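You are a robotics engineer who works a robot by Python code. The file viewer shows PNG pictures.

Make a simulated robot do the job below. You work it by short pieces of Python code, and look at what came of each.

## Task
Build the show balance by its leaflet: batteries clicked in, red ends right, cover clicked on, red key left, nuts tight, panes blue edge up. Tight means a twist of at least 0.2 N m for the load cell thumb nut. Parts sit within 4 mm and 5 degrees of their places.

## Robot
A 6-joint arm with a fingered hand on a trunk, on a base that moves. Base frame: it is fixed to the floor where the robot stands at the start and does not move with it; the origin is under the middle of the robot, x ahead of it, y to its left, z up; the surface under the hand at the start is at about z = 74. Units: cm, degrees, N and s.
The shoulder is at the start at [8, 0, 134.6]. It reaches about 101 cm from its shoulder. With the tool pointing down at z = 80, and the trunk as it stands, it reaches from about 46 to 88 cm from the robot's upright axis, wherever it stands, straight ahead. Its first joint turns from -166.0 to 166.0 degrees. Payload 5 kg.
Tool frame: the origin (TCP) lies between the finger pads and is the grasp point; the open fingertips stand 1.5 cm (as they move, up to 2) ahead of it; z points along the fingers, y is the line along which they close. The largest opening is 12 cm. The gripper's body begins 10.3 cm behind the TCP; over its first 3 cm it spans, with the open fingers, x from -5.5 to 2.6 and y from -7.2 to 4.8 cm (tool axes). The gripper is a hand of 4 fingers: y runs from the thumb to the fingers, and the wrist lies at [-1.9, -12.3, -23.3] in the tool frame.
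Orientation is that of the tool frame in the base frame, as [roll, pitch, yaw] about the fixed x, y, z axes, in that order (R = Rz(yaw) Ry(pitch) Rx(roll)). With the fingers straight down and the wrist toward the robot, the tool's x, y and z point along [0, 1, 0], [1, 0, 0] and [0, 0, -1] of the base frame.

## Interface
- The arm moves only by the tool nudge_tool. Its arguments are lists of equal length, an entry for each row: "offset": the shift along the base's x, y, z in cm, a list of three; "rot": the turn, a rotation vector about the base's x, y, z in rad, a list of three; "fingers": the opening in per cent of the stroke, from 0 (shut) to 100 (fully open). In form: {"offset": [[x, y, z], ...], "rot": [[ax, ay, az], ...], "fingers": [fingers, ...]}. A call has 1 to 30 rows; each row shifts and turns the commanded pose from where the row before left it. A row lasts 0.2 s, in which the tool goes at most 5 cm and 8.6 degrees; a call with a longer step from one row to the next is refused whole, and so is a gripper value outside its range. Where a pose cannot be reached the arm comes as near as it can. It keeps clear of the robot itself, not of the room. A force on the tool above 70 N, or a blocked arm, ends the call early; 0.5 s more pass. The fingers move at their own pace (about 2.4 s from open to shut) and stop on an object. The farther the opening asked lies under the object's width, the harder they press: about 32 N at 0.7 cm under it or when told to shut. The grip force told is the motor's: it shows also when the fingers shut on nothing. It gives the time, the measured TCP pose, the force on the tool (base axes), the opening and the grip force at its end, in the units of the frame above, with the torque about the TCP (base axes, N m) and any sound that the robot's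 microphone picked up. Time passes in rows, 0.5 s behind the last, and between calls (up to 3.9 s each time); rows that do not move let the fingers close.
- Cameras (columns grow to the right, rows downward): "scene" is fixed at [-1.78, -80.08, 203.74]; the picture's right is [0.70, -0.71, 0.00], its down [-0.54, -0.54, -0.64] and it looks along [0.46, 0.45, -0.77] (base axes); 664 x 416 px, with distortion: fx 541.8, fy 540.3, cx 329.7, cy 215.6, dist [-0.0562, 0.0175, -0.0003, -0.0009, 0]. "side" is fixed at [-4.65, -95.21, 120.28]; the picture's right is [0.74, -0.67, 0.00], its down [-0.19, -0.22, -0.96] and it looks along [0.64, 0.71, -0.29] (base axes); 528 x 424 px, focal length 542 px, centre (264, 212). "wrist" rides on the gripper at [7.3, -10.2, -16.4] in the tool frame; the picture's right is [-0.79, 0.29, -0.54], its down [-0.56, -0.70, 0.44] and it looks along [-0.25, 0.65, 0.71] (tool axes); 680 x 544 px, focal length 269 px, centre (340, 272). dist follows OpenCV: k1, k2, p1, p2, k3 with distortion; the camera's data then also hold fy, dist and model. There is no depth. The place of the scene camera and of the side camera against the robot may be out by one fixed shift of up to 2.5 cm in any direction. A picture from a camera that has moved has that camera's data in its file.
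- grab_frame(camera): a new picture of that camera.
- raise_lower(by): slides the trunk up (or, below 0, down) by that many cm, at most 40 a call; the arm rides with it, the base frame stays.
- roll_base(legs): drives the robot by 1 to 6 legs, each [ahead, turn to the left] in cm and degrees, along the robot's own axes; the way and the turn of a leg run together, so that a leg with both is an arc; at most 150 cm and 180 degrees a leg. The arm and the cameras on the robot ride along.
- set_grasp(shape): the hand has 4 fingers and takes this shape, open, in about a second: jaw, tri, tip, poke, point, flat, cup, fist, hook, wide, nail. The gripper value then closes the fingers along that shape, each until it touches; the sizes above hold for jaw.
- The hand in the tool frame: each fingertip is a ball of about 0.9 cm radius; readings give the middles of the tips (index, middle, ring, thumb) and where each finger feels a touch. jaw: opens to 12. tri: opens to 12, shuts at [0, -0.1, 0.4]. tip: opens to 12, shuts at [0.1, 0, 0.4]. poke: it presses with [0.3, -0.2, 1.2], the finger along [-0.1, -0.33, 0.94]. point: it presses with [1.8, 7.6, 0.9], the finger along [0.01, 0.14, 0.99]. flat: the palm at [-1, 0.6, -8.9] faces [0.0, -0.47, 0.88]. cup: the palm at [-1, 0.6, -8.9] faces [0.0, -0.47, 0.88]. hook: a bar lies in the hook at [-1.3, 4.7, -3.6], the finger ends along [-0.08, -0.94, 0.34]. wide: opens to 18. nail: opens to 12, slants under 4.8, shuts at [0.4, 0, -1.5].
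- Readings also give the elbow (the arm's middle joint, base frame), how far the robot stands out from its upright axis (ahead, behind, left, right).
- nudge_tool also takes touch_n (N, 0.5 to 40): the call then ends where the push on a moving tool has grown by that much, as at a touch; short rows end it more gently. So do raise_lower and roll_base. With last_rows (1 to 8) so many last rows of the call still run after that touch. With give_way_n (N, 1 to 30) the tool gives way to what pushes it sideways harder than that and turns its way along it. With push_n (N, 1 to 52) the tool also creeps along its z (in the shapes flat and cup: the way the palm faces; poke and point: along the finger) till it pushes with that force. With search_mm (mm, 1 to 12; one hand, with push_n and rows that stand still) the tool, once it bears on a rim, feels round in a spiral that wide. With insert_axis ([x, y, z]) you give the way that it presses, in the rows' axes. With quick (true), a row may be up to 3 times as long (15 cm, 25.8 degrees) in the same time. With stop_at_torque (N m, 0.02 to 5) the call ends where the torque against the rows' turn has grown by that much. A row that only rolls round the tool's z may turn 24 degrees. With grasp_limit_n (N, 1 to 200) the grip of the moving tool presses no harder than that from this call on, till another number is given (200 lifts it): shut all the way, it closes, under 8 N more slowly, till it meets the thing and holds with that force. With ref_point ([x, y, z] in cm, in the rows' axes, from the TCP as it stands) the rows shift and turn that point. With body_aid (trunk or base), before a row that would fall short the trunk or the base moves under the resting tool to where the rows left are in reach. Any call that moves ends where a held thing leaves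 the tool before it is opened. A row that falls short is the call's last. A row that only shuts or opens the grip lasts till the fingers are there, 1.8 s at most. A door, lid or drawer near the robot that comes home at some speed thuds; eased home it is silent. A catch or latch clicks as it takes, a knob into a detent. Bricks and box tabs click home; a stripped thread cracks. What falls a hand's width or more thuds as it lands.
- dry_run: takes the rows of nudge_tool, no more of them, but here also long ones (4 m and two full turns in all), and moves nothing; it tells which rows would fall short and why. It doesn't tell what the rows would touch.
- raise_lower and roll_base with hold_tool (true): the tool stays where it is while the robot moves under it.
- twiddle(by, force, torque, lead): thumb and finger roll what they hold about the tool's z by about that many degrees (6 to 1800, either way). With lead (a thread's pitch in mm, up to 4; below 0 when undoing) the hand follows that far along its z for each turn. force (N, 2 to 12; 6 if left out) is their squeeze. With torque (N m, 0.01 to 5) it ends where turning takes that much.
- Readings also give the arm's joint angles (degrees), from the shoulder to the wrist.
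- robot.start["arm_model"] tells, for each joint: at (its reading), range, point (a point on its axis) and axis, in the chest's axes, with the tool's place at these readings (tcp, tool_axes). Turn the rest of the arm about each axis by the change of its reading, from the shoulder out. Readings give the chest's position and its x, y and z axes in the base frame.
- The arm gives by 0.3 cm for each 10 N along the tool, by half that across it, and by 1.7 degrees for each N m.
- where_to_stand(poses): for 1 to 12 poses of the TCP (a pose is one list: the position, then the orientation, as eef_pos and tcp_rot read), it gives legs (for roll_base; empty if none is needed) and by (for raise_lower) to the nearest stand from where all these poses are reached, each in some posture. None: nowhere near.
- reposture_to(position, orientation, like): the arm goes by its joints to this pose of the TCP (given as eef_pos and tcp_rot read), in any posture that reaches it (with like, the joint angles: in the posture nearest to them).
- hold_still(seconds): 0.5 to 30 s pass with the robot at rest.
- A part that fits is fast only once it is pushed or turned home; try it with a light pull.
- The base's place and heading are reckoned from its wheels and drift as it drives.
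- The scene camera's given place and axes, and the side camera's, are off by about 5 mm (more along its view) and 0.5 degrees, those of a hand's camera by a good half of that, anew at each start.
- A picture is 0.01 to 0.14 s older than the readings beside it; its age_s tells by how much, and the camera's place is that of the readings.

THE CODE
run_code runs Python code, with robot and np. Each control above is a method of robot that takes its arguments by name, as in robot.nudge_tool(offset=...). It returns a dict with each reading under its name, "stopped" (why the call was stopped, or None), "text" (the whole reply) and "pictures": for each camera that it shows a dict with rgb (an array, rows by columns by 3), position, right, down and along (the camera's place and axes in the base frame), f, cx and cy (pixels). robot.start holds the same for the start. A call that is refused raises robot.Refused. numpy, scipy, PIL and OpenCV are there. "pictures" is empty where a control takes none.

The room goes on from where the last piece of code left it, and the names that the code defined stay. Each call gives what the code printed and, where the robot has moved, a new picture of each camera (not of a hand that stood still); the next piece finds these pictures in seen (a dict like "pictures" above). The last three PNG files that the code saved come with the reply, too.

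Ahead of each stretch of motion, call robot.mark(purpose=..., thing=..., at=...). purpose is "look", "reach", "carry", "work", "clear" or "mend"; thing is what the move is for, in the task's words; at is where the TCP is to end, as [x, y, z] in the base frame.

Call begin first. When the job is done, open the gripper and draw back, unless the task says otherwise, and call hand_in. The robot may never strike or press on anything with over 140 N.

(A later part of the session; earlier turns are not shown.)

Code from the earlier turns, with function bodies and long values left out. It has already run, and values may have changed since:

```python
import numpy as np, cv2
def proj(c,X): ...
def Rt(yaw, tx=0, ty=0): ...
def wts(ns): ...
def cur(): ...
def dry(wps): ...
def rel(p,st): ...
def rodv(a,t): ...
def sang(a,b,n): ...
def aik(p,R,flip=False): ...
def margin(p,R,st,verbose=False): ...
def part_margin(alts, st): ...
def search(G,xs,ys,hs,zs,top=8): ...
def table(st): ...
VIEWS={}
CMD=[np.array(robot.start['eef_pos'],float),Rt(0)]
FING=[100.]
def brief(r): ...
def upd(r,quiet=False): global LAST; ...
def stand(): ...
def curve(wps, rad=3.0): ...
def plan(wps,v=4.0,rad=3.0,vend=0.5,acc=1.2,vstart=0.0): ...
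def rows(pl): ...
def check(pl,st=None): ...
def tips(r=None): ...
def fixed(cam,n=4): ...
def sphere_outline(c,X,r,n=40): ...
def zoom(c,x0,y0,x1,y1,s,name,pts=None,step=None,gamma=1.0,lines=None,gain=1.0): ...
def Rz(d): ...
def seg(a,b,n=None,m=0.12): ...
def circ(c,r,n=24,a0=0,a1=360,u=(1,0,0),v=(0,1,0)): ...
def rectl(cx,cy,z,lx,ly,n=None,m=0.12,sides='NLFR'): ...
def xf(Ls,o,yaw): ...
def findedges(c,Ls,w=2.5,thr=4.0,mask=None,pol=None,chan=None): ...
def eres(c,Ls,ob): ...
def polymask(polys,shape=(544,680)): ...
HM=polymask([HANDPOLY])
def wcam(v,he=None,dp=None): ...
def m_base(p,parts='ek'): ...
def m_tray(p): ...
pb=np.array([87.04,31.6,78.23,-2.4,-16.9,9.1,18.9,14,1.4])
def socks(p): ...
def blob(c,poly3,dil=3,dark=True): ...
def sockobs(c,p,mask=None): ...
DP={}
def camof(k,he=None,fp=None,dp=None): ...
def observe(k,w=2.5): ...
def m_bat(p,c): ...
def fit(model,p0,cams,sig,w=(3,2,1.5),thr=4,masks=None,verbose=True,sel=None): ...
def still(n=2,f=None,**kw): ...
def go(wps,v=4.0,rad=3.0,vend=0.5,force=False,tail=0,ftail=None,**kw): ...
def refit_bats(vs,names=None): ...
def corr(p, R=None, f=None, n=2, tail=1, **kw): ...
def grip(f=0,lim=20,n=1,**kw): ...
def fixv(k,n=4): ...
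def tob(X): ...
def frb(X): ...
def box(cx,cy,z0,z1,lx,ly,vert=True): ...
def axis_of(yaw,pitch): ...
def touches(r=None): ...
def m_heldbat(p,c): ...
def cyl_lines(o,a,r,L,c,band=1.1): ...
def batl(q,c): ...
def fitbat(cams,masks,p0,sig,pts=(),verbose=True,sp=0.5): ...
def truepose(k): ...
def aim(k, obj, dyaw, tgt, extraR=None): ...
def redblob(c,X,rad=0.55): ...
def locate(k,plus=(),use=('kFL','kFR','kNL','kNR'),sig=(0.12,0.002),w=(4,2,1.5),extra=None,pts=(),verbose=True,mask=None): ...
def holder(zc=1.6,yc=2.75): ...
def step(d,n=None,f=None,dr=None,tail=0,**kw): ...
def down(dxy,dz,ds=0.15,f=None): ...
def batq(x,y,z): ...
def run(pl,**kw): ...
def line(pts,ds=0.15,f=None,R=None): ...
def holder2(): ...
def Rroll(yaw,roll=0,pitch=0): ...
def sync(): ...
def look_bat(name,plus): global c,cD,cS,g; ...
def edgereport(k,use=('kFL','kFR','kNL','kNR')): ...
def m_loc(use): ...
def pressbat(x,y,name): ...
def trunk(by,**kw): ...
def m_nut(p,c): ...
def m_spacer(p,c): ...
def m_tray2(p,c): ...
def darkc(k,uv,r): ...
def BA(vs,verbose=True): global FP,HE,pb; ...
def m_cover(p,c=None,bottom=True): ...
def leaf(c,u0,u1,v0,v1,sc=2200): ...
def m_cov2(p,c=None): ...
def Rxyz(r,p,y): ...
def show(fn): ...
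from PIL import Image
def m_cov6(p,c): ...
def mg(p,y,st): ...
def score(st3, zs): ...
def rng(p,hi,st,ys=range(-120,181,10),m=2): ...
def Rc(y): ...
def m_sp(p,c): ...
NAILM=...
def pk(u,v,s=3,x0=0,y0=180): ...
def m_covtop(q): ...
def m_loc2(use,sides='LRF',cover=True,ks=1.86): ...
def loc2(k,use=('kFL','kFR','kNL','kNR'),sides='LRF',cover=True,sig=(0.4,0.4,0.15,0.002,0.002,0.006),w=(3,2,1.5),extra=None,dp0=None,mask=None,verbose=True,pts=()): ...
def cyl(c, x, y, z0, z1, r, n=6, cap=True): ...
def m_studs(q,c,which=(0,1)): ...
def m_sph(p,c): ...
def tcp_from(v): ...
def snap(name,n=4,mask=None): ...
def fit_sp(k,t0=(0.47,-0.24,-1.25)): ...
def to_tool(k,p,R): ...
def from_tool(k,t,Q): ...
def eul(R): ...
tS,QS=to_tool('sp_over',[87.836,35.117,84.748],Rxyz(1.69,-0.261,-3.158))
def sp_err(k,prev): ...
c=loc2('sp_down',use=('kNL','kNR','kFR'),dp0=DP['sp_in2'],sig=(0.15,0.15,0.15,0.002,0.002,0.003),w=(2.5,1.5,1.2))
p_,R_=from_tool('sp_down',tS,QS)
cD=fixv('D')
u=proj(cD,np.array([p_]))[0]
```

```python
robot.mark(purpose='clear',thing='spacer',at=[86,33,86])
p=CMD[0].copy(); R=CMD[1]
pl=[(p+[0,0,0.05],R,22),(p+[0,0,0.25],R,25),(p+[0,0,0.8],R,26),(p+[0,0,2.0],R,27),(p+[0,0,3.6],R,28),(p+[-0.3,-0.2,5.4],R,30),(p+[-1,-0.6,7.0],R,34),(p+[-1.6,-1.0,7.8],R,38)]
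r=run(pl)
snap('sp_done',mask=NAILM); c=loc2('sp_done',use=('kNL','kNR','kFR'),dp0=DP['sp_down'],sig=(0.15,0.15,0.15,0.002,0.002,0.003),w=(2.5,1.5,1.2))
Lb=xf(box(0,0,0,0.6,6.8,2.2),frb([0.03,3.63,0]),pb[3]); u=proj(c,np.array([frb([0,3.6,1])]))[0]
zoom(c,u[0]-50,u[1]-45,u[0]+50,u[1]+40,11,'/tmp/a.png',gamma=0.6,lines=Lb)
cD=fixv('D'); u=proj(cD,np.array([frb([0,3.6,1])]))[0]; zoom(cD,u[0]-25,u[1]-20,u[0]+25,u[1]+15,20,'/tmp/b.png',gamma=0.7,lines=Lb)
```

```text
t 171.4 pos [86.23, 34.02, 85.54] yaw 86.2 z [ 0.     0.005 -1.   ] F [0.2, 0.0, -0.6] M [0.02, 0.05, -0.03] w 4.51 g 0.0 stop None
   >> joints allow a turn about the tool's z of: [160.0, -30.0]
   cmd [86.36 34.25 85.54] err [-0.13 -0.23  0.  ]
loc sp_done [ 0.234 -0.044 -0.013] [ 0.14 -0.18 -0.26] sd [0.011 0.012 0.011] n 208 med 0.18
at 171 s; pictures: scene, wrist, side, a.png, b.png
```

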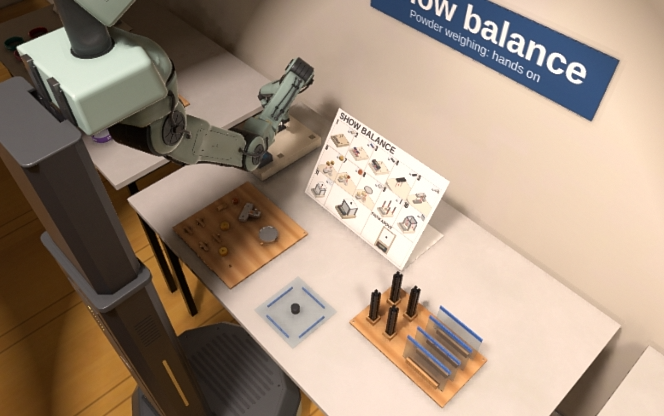

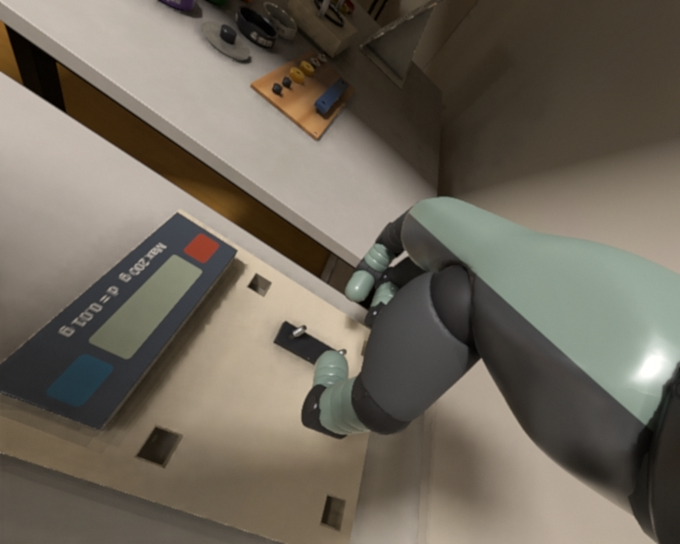

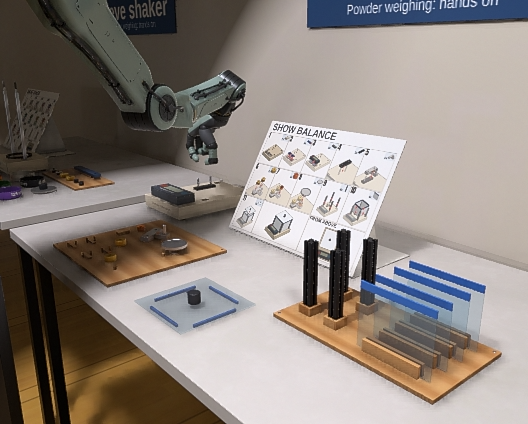

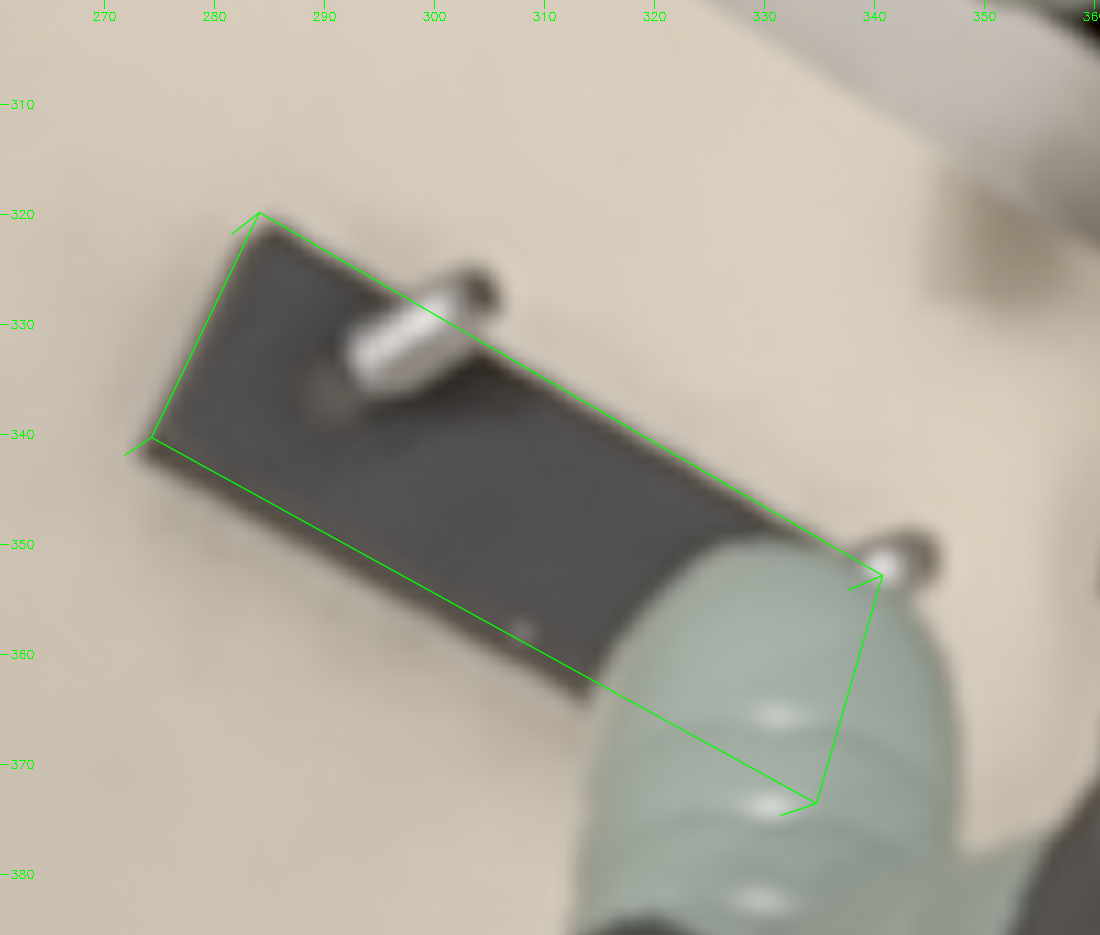

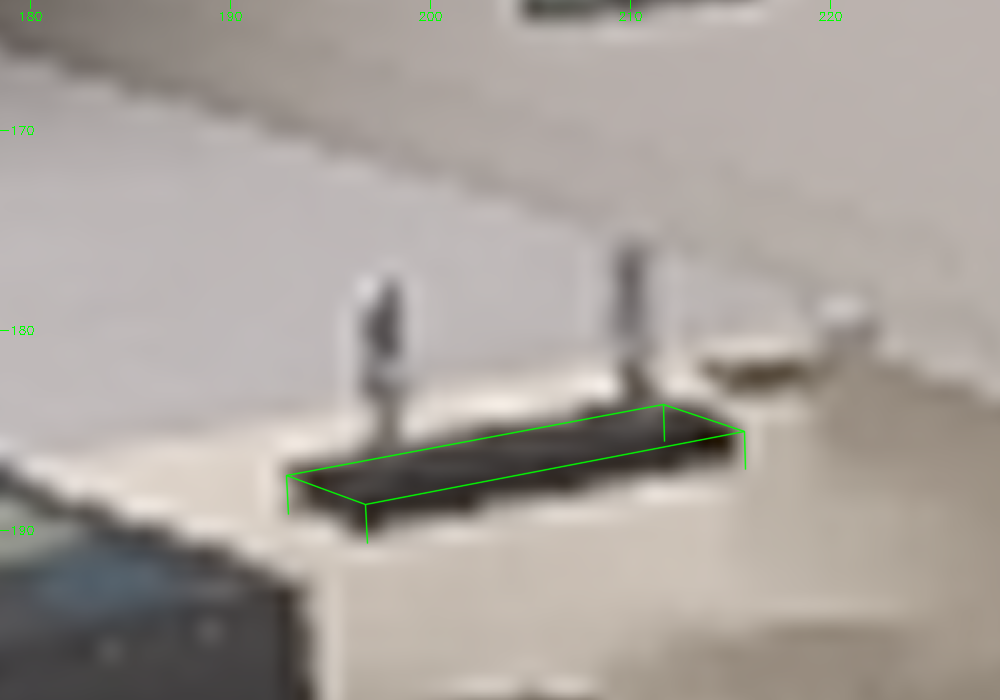

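```python
X=np.array([[58,14.3,76]])
ims=[];names=[]
for k in VIEWS:
    c=camof(k); u=proj(c,X)[0]; d=(X[0]-c['position'])@c['along']
    if d>0 and 30<u[0]<650 and 30<u[1]<514 and not HM[int(u[1]),int(u[0])]:
        print(k,u.round(),round(d,1)); 
        im=zoom(c,u[0]-50,u[1]-50,u[0]+50,u[1]+50,4,None,gamma=0.7); im=cv2.resize(im,(400,400)); cv2.putText(im,k,(150,390),0,0.7,(255,255,0),2); ims.append(im); names.append(k)
ims=ims[:12]+[np.zeros((400,400,3),np.uint8)]*(-len(ims[:12])%4)
Image.fromarray(np.vstack([np.hstack(ims[i:i+4]) for i in range(0,len(ims),4)])).save('/tmp/a.png')
```

```text
w0 [309. 387.] 41.6
b3_hover [346. 236.] 30.1
at 171 s; pictures: a.png
```

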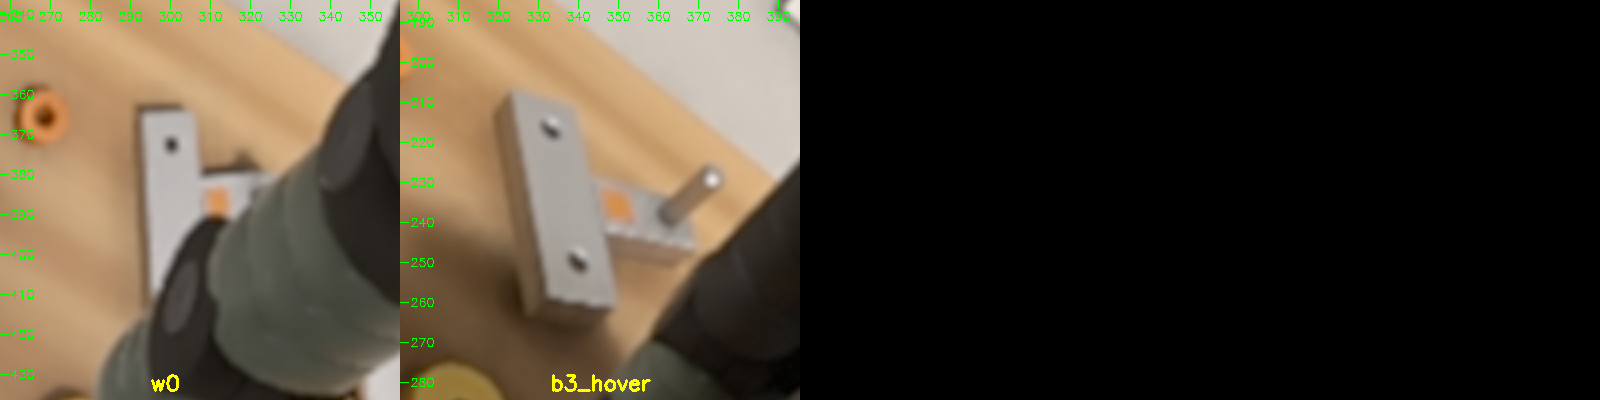

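```python
def lc_lines(g,cl):
    # local frame: origin top centre of bar, x along bar, arm toward -y
    L,W,H,aw,al,ah0,ah1,py,pz,pr,ph,rh=g
    Ls=[]
    Ls+=rectl(0,0,0,L,W,n=12,m=0.08,sides='NLF')                 #0-2 (order by rectl)
    Ls+=[seg([s*(aw/2+0.2),-W/2,0],[s*(L/2-0.2),-W/2,0],5,0.05) for s in(-1,1)]   #3,4
    Ls+=[seg([s*aw/2,-W/2,ah1],[s*aw/2,-al,ah1],7,0.1) for s in(-1,1)]  #5,6
    Ls+=[seg([-aw/2,-al,ah1],[aw/2,-al,ah1],4,0.15)]  #7
    Ls+=[circ([s*ph/2,0,0],rh,9)[:-1] for s in(-1,1)] #8,9
    d=np.array([0,-py])-cl[:2]; e=np.array([-d[1],d[0],0])/np.linalg.norm(d); a=np.degrees(np.arctan2(d[1],d[0]))
    Ls+=[np.linspace(np.array([0,-py,ah1+0.5])+s*pr*e,np.array([0,-py,pz-0.3])+s*pr*e,5) for s in(1,-1)] #10,11
    Ls+=[circ([0,-py,pz],pr*0.9,5,a-50,a+50)] #12
    sx=-1 if cl[0]<0 else 1
    Ls+=[seg([sx*L/2,-W/2,-H],[sx*L/2,W/2,-H],5,0.15)] #13 bottom end
    Ls+=[seg([sx*aw/2,-W/2-0.6,ah0],[sx*aw/2,-al,ah0],5,0.1)] #14 arm bottom
    sy=1 if cl[1]>0 else -1
    Ls+=[seg([-L/2,W/2,-H],[L/2,W/2,-H],10,0.1) if sy>0 else seg([sx*(aw/2+0.5),-W/2,-H],[sx*L/2,-W/2,-H],10,0.1)] #15
    return Ls
def m_lc(p,c):
    x,y,z,yaw,rx,ry=p[:6]; R=Rxyz(rx,ry,yaw); cl=(c['position']-[x,y,z])@R
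    return [l@R.T+[x,y,z] for l in lc_lines(p[6:],cl)]
cB=camof('b3_hover'); cS=fixv('S',6); cD=fixv('D',6)
p0=[57.37,15.51,76.1,28.7,0,0, 6.8,2.2,1.2,1.8,4.5,-1.2,-0.2,3.6,2.2,0.3,4.4,0.33]
LC=fit(m_lc,p0,[cB,cS,cD],[0.3,0.3,0.05,3,0,0, 0.2,0.2,0.1,0.3,0.4,0.2,0.2,0.1,0.3,0.05,0.02,0.04],masks=[polymask([[(385,225),(400,225),(400,300),(350,300),(360,262)]]),None,None],w=(2,1.5,1.2))
zoom(cB,315,200,385,275,14,'/tmp/a.png',gamma=0.8,lines=m_lc(LC,cB))
zoom(cB,315,200,385,275,14,'/tmp/b.png',gamma=0.8)
u=proj(cD,X)[0]; zoom(cD,u[0]-20,u[1]-16,u[0]+22,u[1]+14,24,'/tmp/c.png',gamma=0.8,lines=m_lc(LC,cD))
```

```text
fit [ 5.7292e+01  1.5519e+01  7.6114e+01  2.9382e+01  0.0000e+00  0.0000e+00
  6.7850e+00  2.2150e+00  1.0270e+00  1.8980e+00  4.5770e+00 -1.0830e+00
 -5.0000e-03  3.6260e+00  2.2140e+00  3.5800e-01  4.3970e+00  2.7000e-01] sd [0.015 0.009 0.013 0.214 0.    0.    0.024 0.023 0.032 0.034 0.04  0.046
 0.021 0.023 0.04  0.014 0.018 0.014] n [103, 97, 100] med [0.13, 0.18, 0.34]
at 171 s; pictures: a.png, b.png, c.png
```

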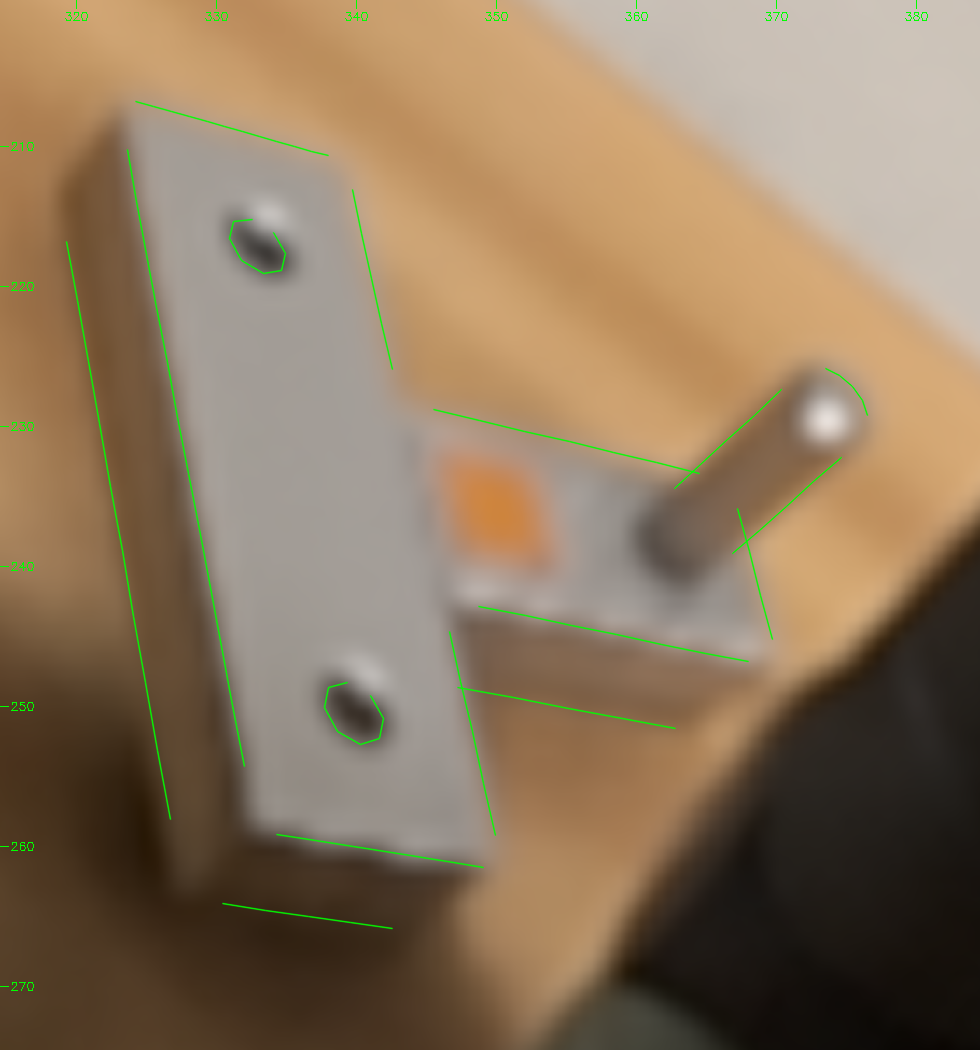

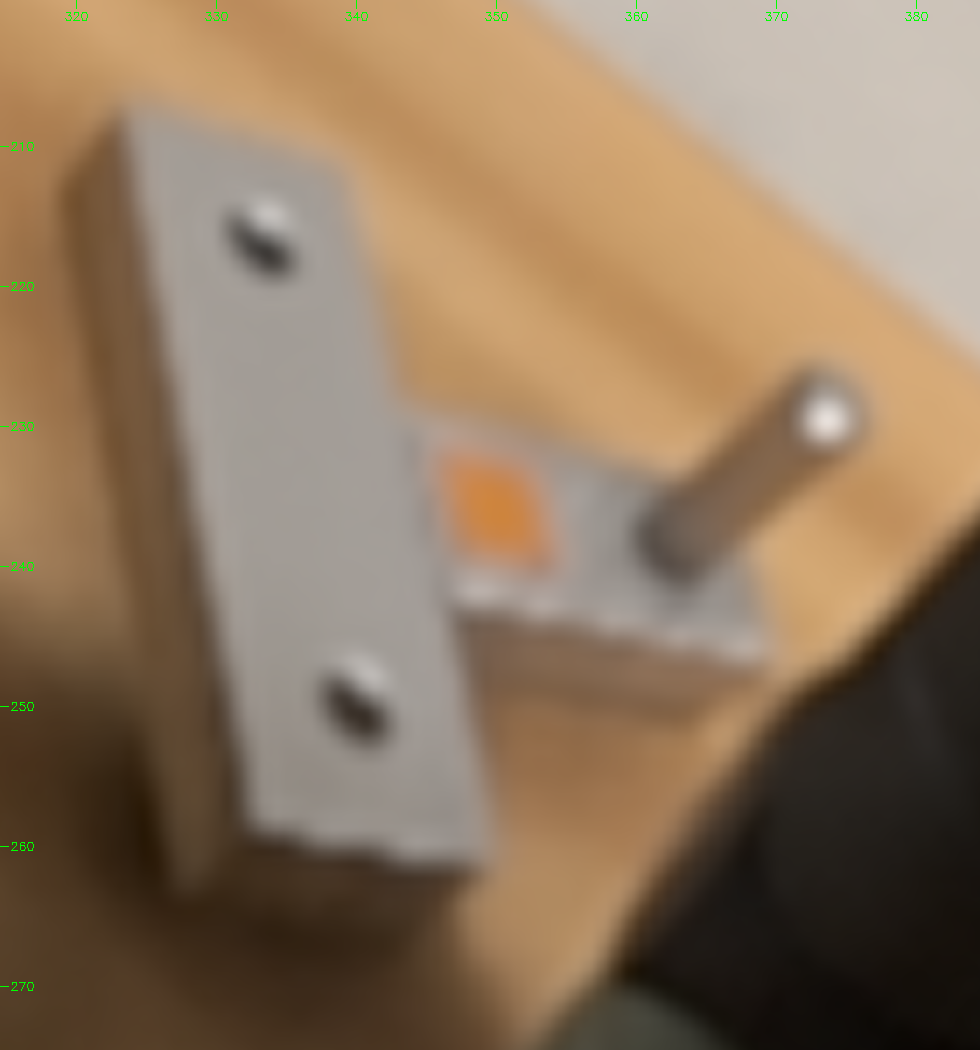

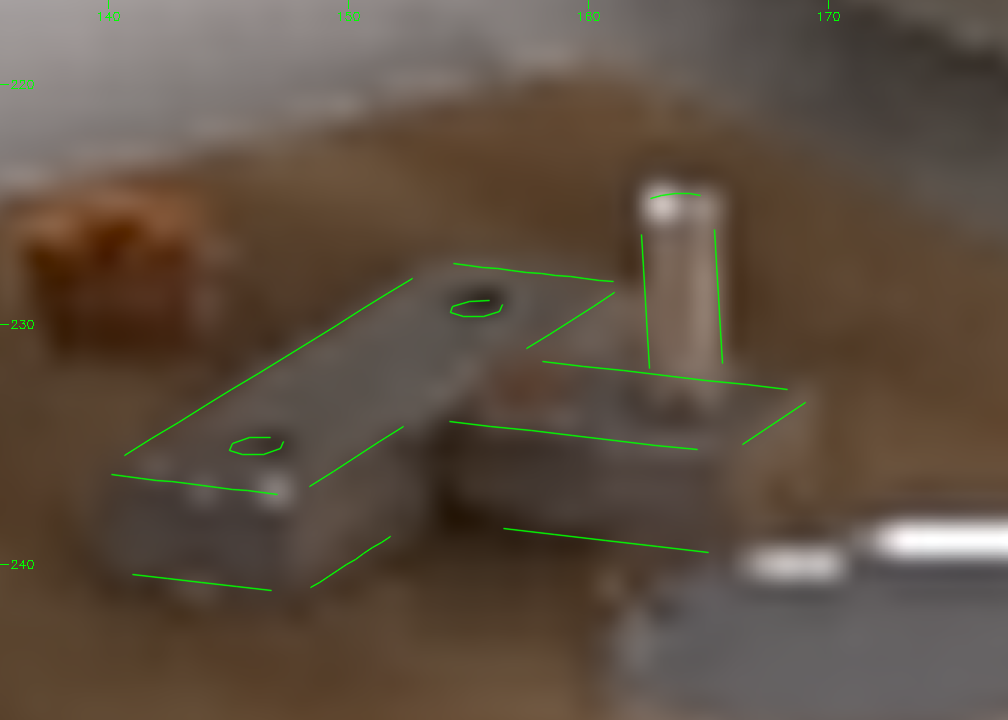

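```python
gl=np.array(LC[:3])+Rz(LC[3])@np.array([0,-3.2,0]); print(gl)
robot.mark(purpose='reach',thing='load cell',at=[float(gl[0]),float(gl[1]),76.5])
r=upd(robot.set_grasp(shape='tri')); FING[0]=100
r=upd(robot.roll_base(legs=[[-10,0]])); print(stand()); sync()
Rl=Rt(29.2)
hv=np.array([gl[0]-0.1,gl[1],80.6])
r=go([(np.array([64,19,85]),Rt(42),45),(hv+[0.3,0.3,1.8],Rt(30),30),(hv,Rl,29)],v=4.0,rad=3,tail=1)
print(r['fingertips'],r['grip_width'])
snap('lc_hover'); c=camof('lc_hover'); cD=fixv('D'); cS=fixv('S')
zoom(c,230,230,430,420,6,'/tmp/a.png',gamma=0.7,lines=m_lc(LC,c))
```

```text
[58.86201678 12.73093307 76.11398669]
t 172.3 pos [86.23, 34.03, 85.56] yaw 86.2 z [-0.002  0.004 -1.   ] F [1.0, -0.8, 0.6] M [0.02, 0.01, 0.01] w 11.48 g 0.1 stop None
t 173.9 pos [76.26, 33.96, 85.6] yaw 86.2 z [ 0.     0.005 -1.   ] F [-1.1, 0.3, 0.4] M [-0.02, -0.02, -0.02] w 11.98 g 0.1 stop None
(11.82, -0.07, 0.0, 136.96)
rows 13 min margin 5.6 at 11; every row is in reach
t 176.9 pos [58.91, 12.9, 80.64] yaw 28.8 z [-0.002  0.003 -1.   ] F [0.0, -0.5, 0.4] M [-0.02, 0.0, 0.0] w 3.5 g 0.1 stop None
   >> joints allow a turn about the tool's z of: [100.0, -80.0]
   cmd [58.76 12.73 80.6 ] err [0.15 0.17 0.04]
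[[1.15, 2.46, 0.43], [-1.12, 2.61, 0.41], [-3.33, -0.81, -6.66], [0.02, -2.54, 0.31]] 3.5
at 177 s; pictures: scene, wrist, side, a.png
```

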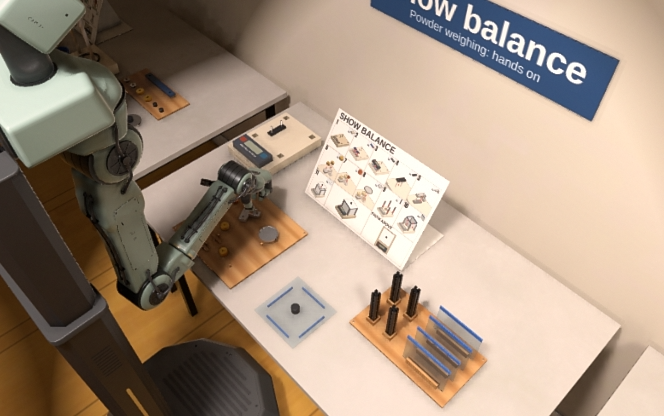

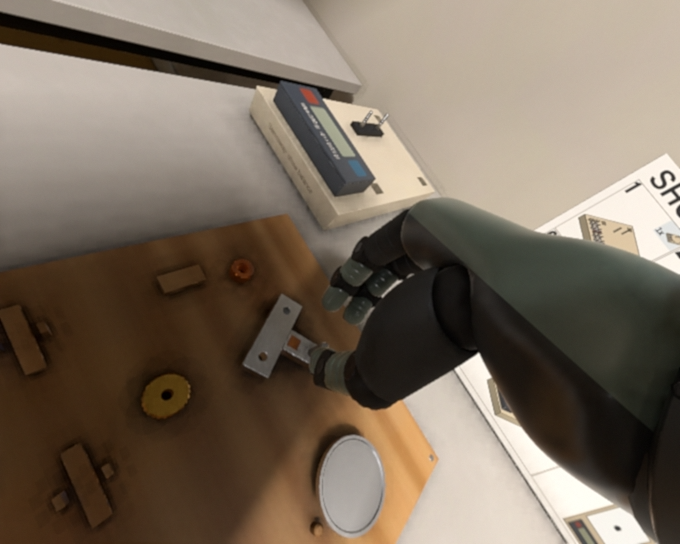

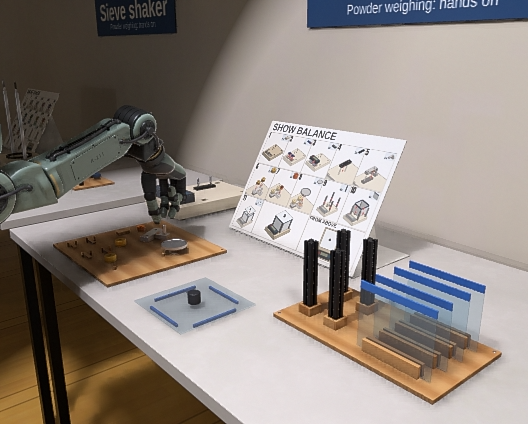

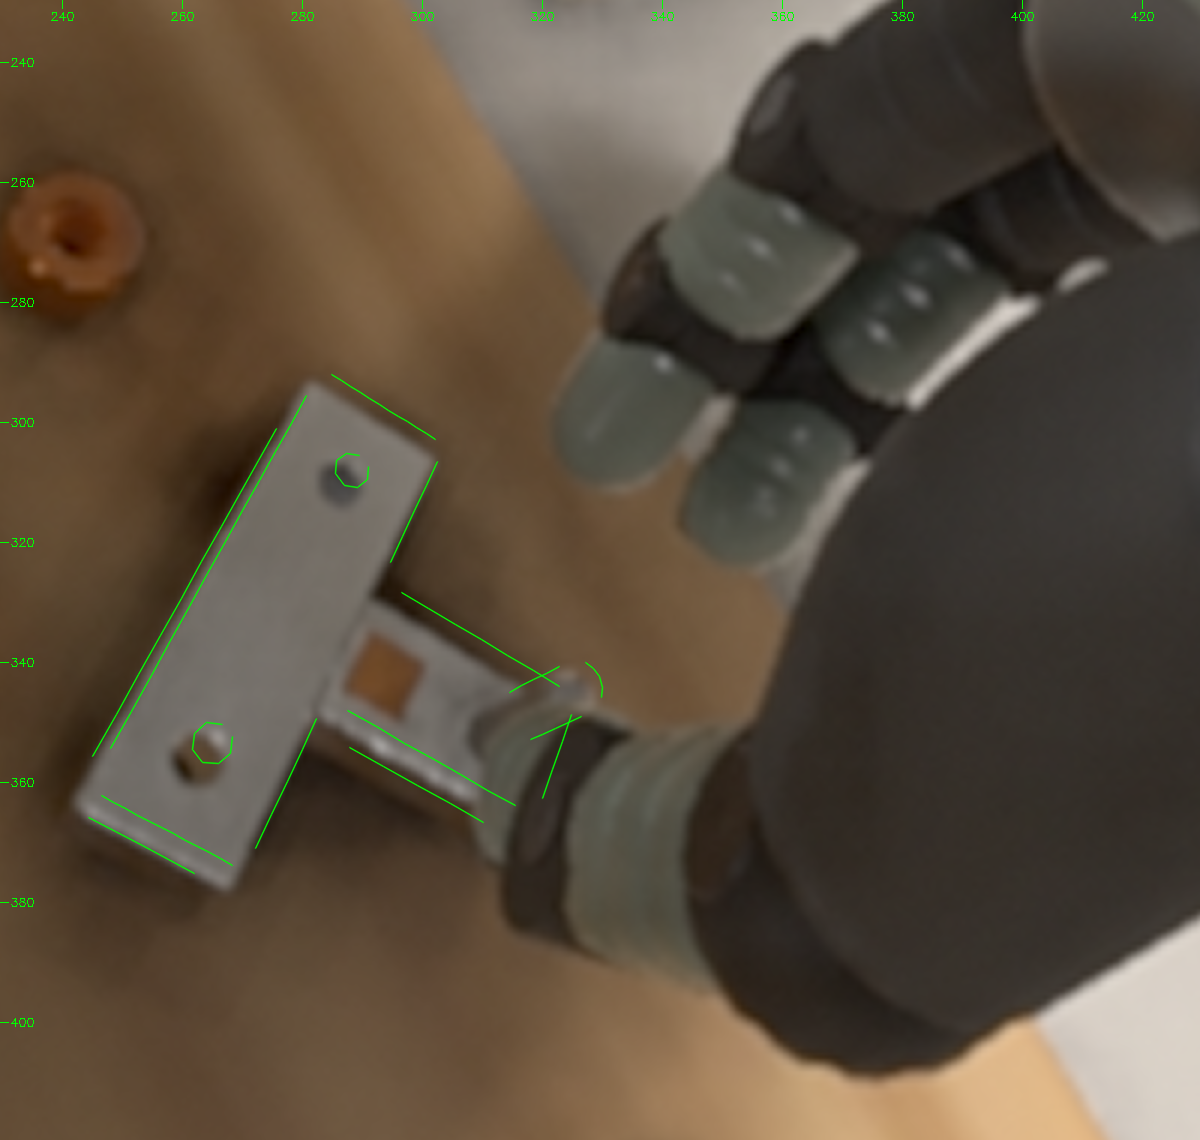

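```python
TRIM=polymask([[(680,255),(560,232),(490,205),(440,194),(410,203),(360,233),(335,265),(319,298),(330,314),(343,326),(358,330),(352,348),(330,345),(314,346),(305,358),(308,376),(314,390),(345,400),(375,414),(400,405),(482,365),(540,450),(640,544),(680,544)]])
VIEWS['lc_hover']['mask']=TRIM
G=[6.8,2.2,1.15,1.85,4.55,-1.1,-0.03,3.6,2.2,0.35,4.4,0.35]
p0=np.r_[LC[0]-0.28,LC[1]-0.08,76.1,29.4,0,0,G]
pl_=fit(m_lc,p0,[c],[0.3,0.3,0.1,2,0,0]+[0.03,0.03,0.1,0.1,0.1,0.1,0.1,0.03,0.1,0.03,0.01,0.03],masks=[TRIM],w=(2,1.5,1.2),sel=[[0,1,2,3,4,5,6,8,9,10,12]])
zoom(c,235,285,340,385,11,'/tmp/a.png',gamma=0.7,lines=m_lc(pl_,c))
pT,RT_=truepose('lc_hover'); print(pT, pl_[:3]+Rz(pl_[3])@[0,-3.25,0])
pn1=fit(m_nut,[49.0,15.7,76.22,1.2,0.3],[c],[0.4,0.4,0.03,0.05,0.05],w=(4,2,1.5)); 
zoom(c,130,250,270,430,6,'/tmp/b.png',gamma=0.6,lines=m_nut(pn1,c))
```

```text
fit [ 5.7014e+01  1.5437e+01  7.6094e+01  2.9294e+01  0.0000e+00  0.0000e+00
  6.8010e+00  2.2200e+00  1.1500e+00  1.8590e+00  4.5500e+00 -1.1000e+00
 -2.0000e-02  3.5980e+00  2.3460e+00  3.7800e-01  4.3980e+00  3.1300e-01] sd [0.03  0.007 0.062 0.164 0.    0.    0.021 0.015 0.1   0.023 0.1   0.1
 0.032 0.027 0.071 0.029 0.01  0.009] n [79] med [0.07]
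[58.94516003 12.86315189 80.43674951] [58.60415311 12.6027561  76.09359268]
fit [48.932 15.686 76.22   1.227  0.298] sd [0.009 0.009 0.03  0.007 0.01 ] n [33] med [0.42]
at 177 s; pictures: a.png, b.png
```

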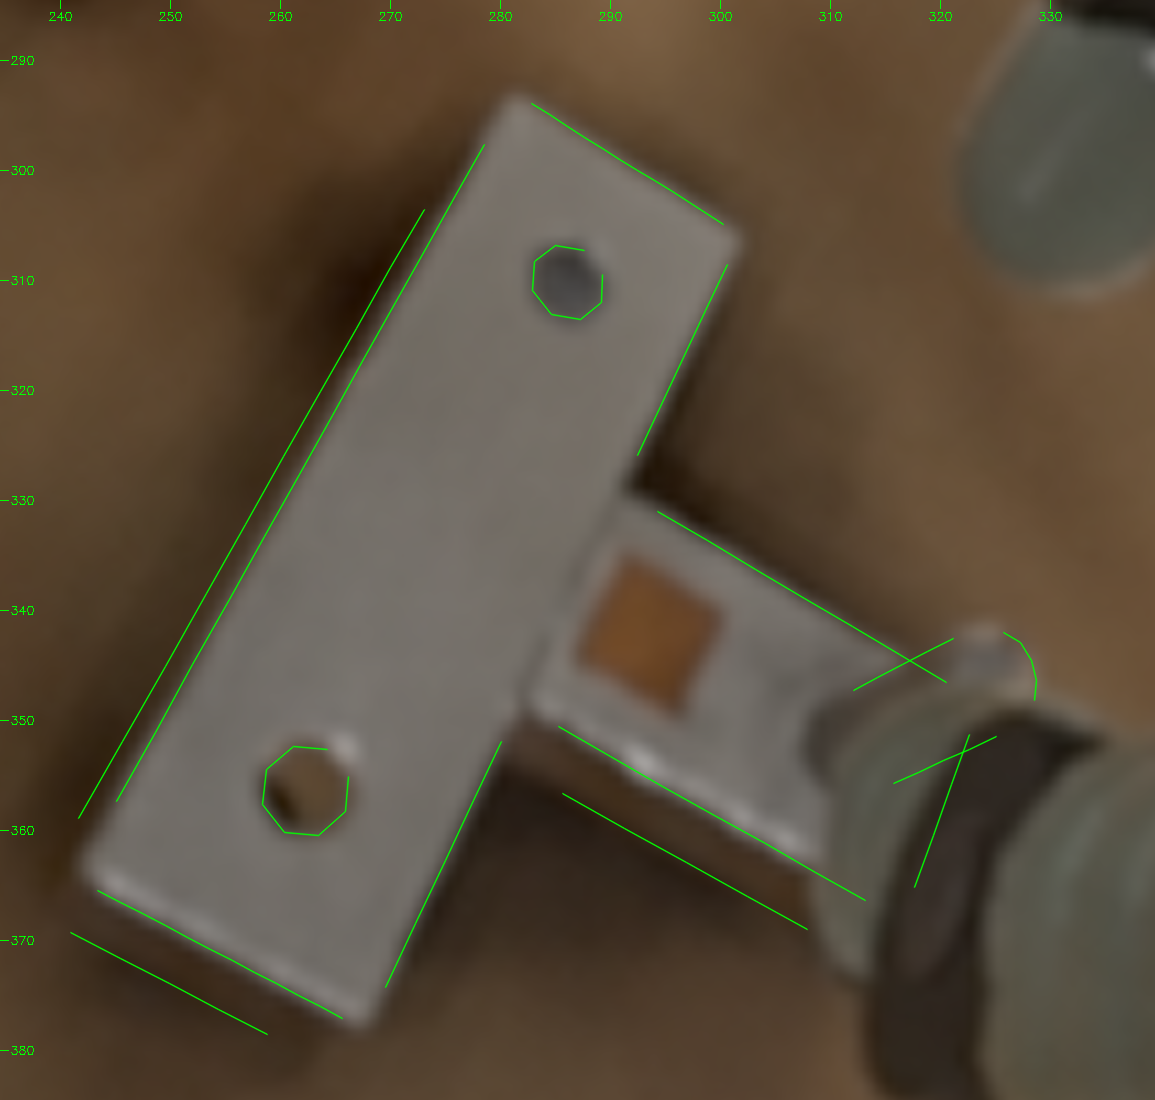

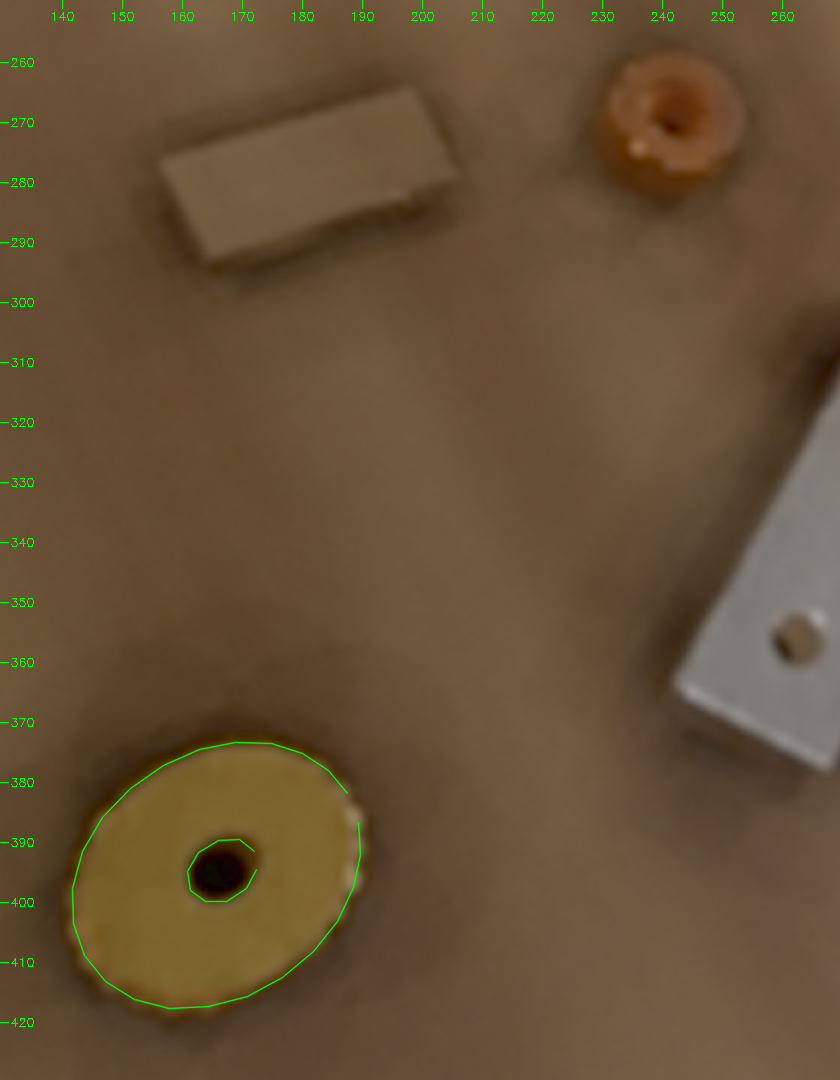

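```python
def lc_fit(k,p0,sig6=(0.3,0.3,0.08,2,0,0),mask=None,sel=(0,1,2,3,4,5,6,8,9),w=(2,1.5,1.2)):
    c=camof(k); G=[6.8,2.22,1.15,1.86,4.55,-1.1,-0.02,3.6,2.25,0.35,4.4,0.32]
    p=fit(m_lc,np.r_[p0[:6],G],[c],list(sig6)+[0.02,0.02,0,0.03,0,0,0.03,0,0,0,0.01,0.02],masks=[VIEWS[k]['mask'] if mask is None else mask],w=w,sel=[list(sel)],verbose=False)
    t,Q=to_tool(k,p[:3],Rxyz(p[4],p[5],p[3])); print('lc',p[:6].round(3),'tool',t.round(3)); return p
tg=pl_[:3]+Rz(pl_[3])@[0,-3.25,0]
d=tg-pT; d[2]=78.15-pT[2]
r=run(step(d,n=4,dr=[0,0,0.4],tail=2))
snap('lc_low',mask=TRIM); pl2=lc_fit('lc_low',pl_); pT,RT_=truepose('lc_low'); print(pT,pl2[:3]+Rz(pl2[3])@[0,-3.25,0],r['fingertips'])
c=camof('lc_low'); zoom(c,245,265,385,385,8,'/tmp/a.png',gamma=0.7,lines=m_lc(pl2,c))
```

```text
t 178.2 pos [58.71, 12.56, 78.27] yaw 29.5 z [-0.002  0.003 -1.   ] F [0.0, -0.1, -0.8] M [0.01, -0.01, 0.0] w 3.54 g 0.0 stop None
   >> mean force: [-0.02, -0.38, -0.04]
   >> joints allow a turn about the tool's z of: [100.0, -90.0]
   cmd [58.42 12.47 78.31] err [ 0.29  0.09 -0.04]
lc [57.164 15.545 76.178 29.199  0.     0.   ] tool [3.272 0.083 2.053]
[58.70597839 12.64703651 78.2153238 ] [58.74900503 12.70793866 76.17756522] [[1.12, 2.53, 0.48], [-1.15, 2.77, 0.47], [-3.29, -0.81, -6.61], [-0.02, -2.79, 0.35]]
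at 178 s; pictures: scene, wrist, side, a.png
```

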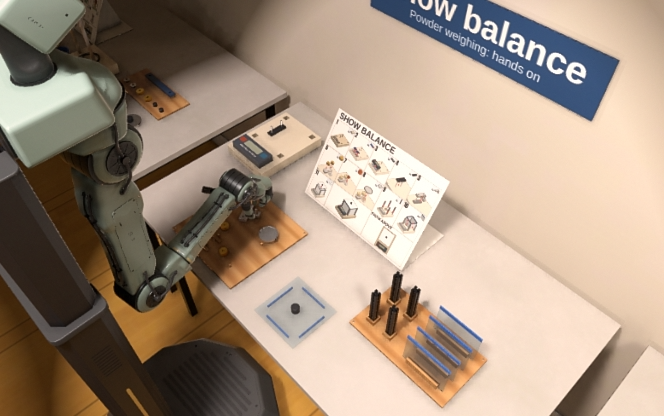

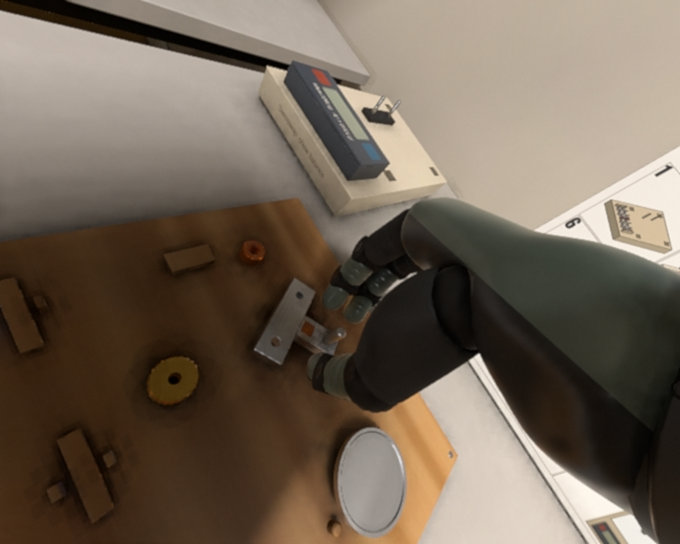

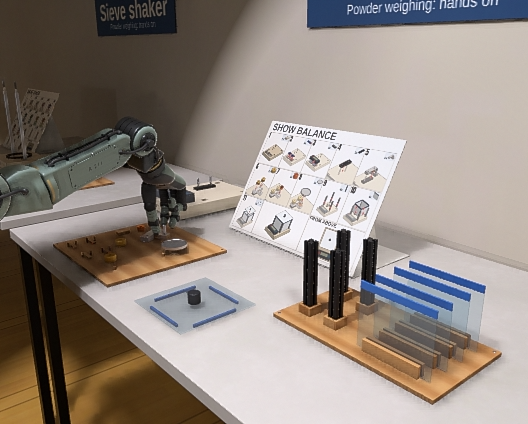

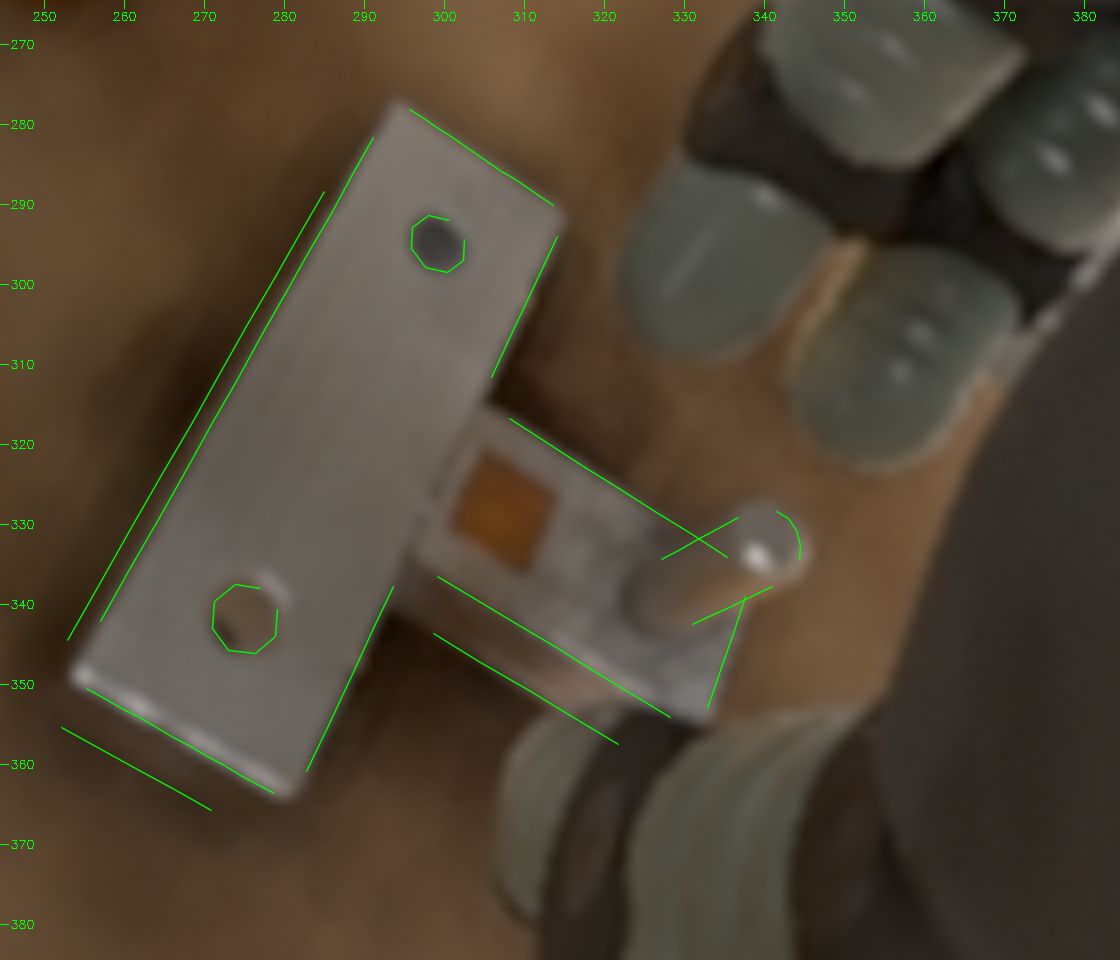

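```python
r=run(step([0.07,0.07,-1.3],n=3)+[(CMD[0]+[0.07,0.07,-1.3-0.15*k],CMD[1],FING[0]) for k in range(1,6)],touch_n=2)
snap('lc_down',mask=TRIM); pl3=lc_fit('lc_down',pl2); print(r['fingertips'])
c=camof('lc_down'); zoom(c,245,255,385,385,8,'/tmp/a.png',gamma=0.7)
```

```text
t 180.6 pos [58.64, 12.58, 76.28] yaw 29.5 z [-0.002  0.003 -1.   ] F [0.5, 0.1, 0.2] M [-0.04, 0.01, 0.01] w 3.63 g 0.0 stop stopped in row 8: the force on the tool changed by as much as was asked; the commanded pose now lies on the row's line, as far along as the tool got
   >> touch: [-, -, -, [0.49, -3.25, 1.46]]
   >> joints allow a turn about the tool's z of: [110.0, -90.0]
   >> stopped in row 8: the force on the tool changed by as much as was asked; the commanded pose now lies on the row's line, as far along as the tool got
lc [57.053 15.356 76.162 29.491  0.     0.   ] tool [3.267 0.015 0.175]
[[1.18, 2.54, 0.51], [-1.15, 2.77, 0.47], [-3.29, -0.81, -6.61], [-0.02, -2.79, 0.35]]
at 181 s; pictures: scene, wrist, side, a.png
```

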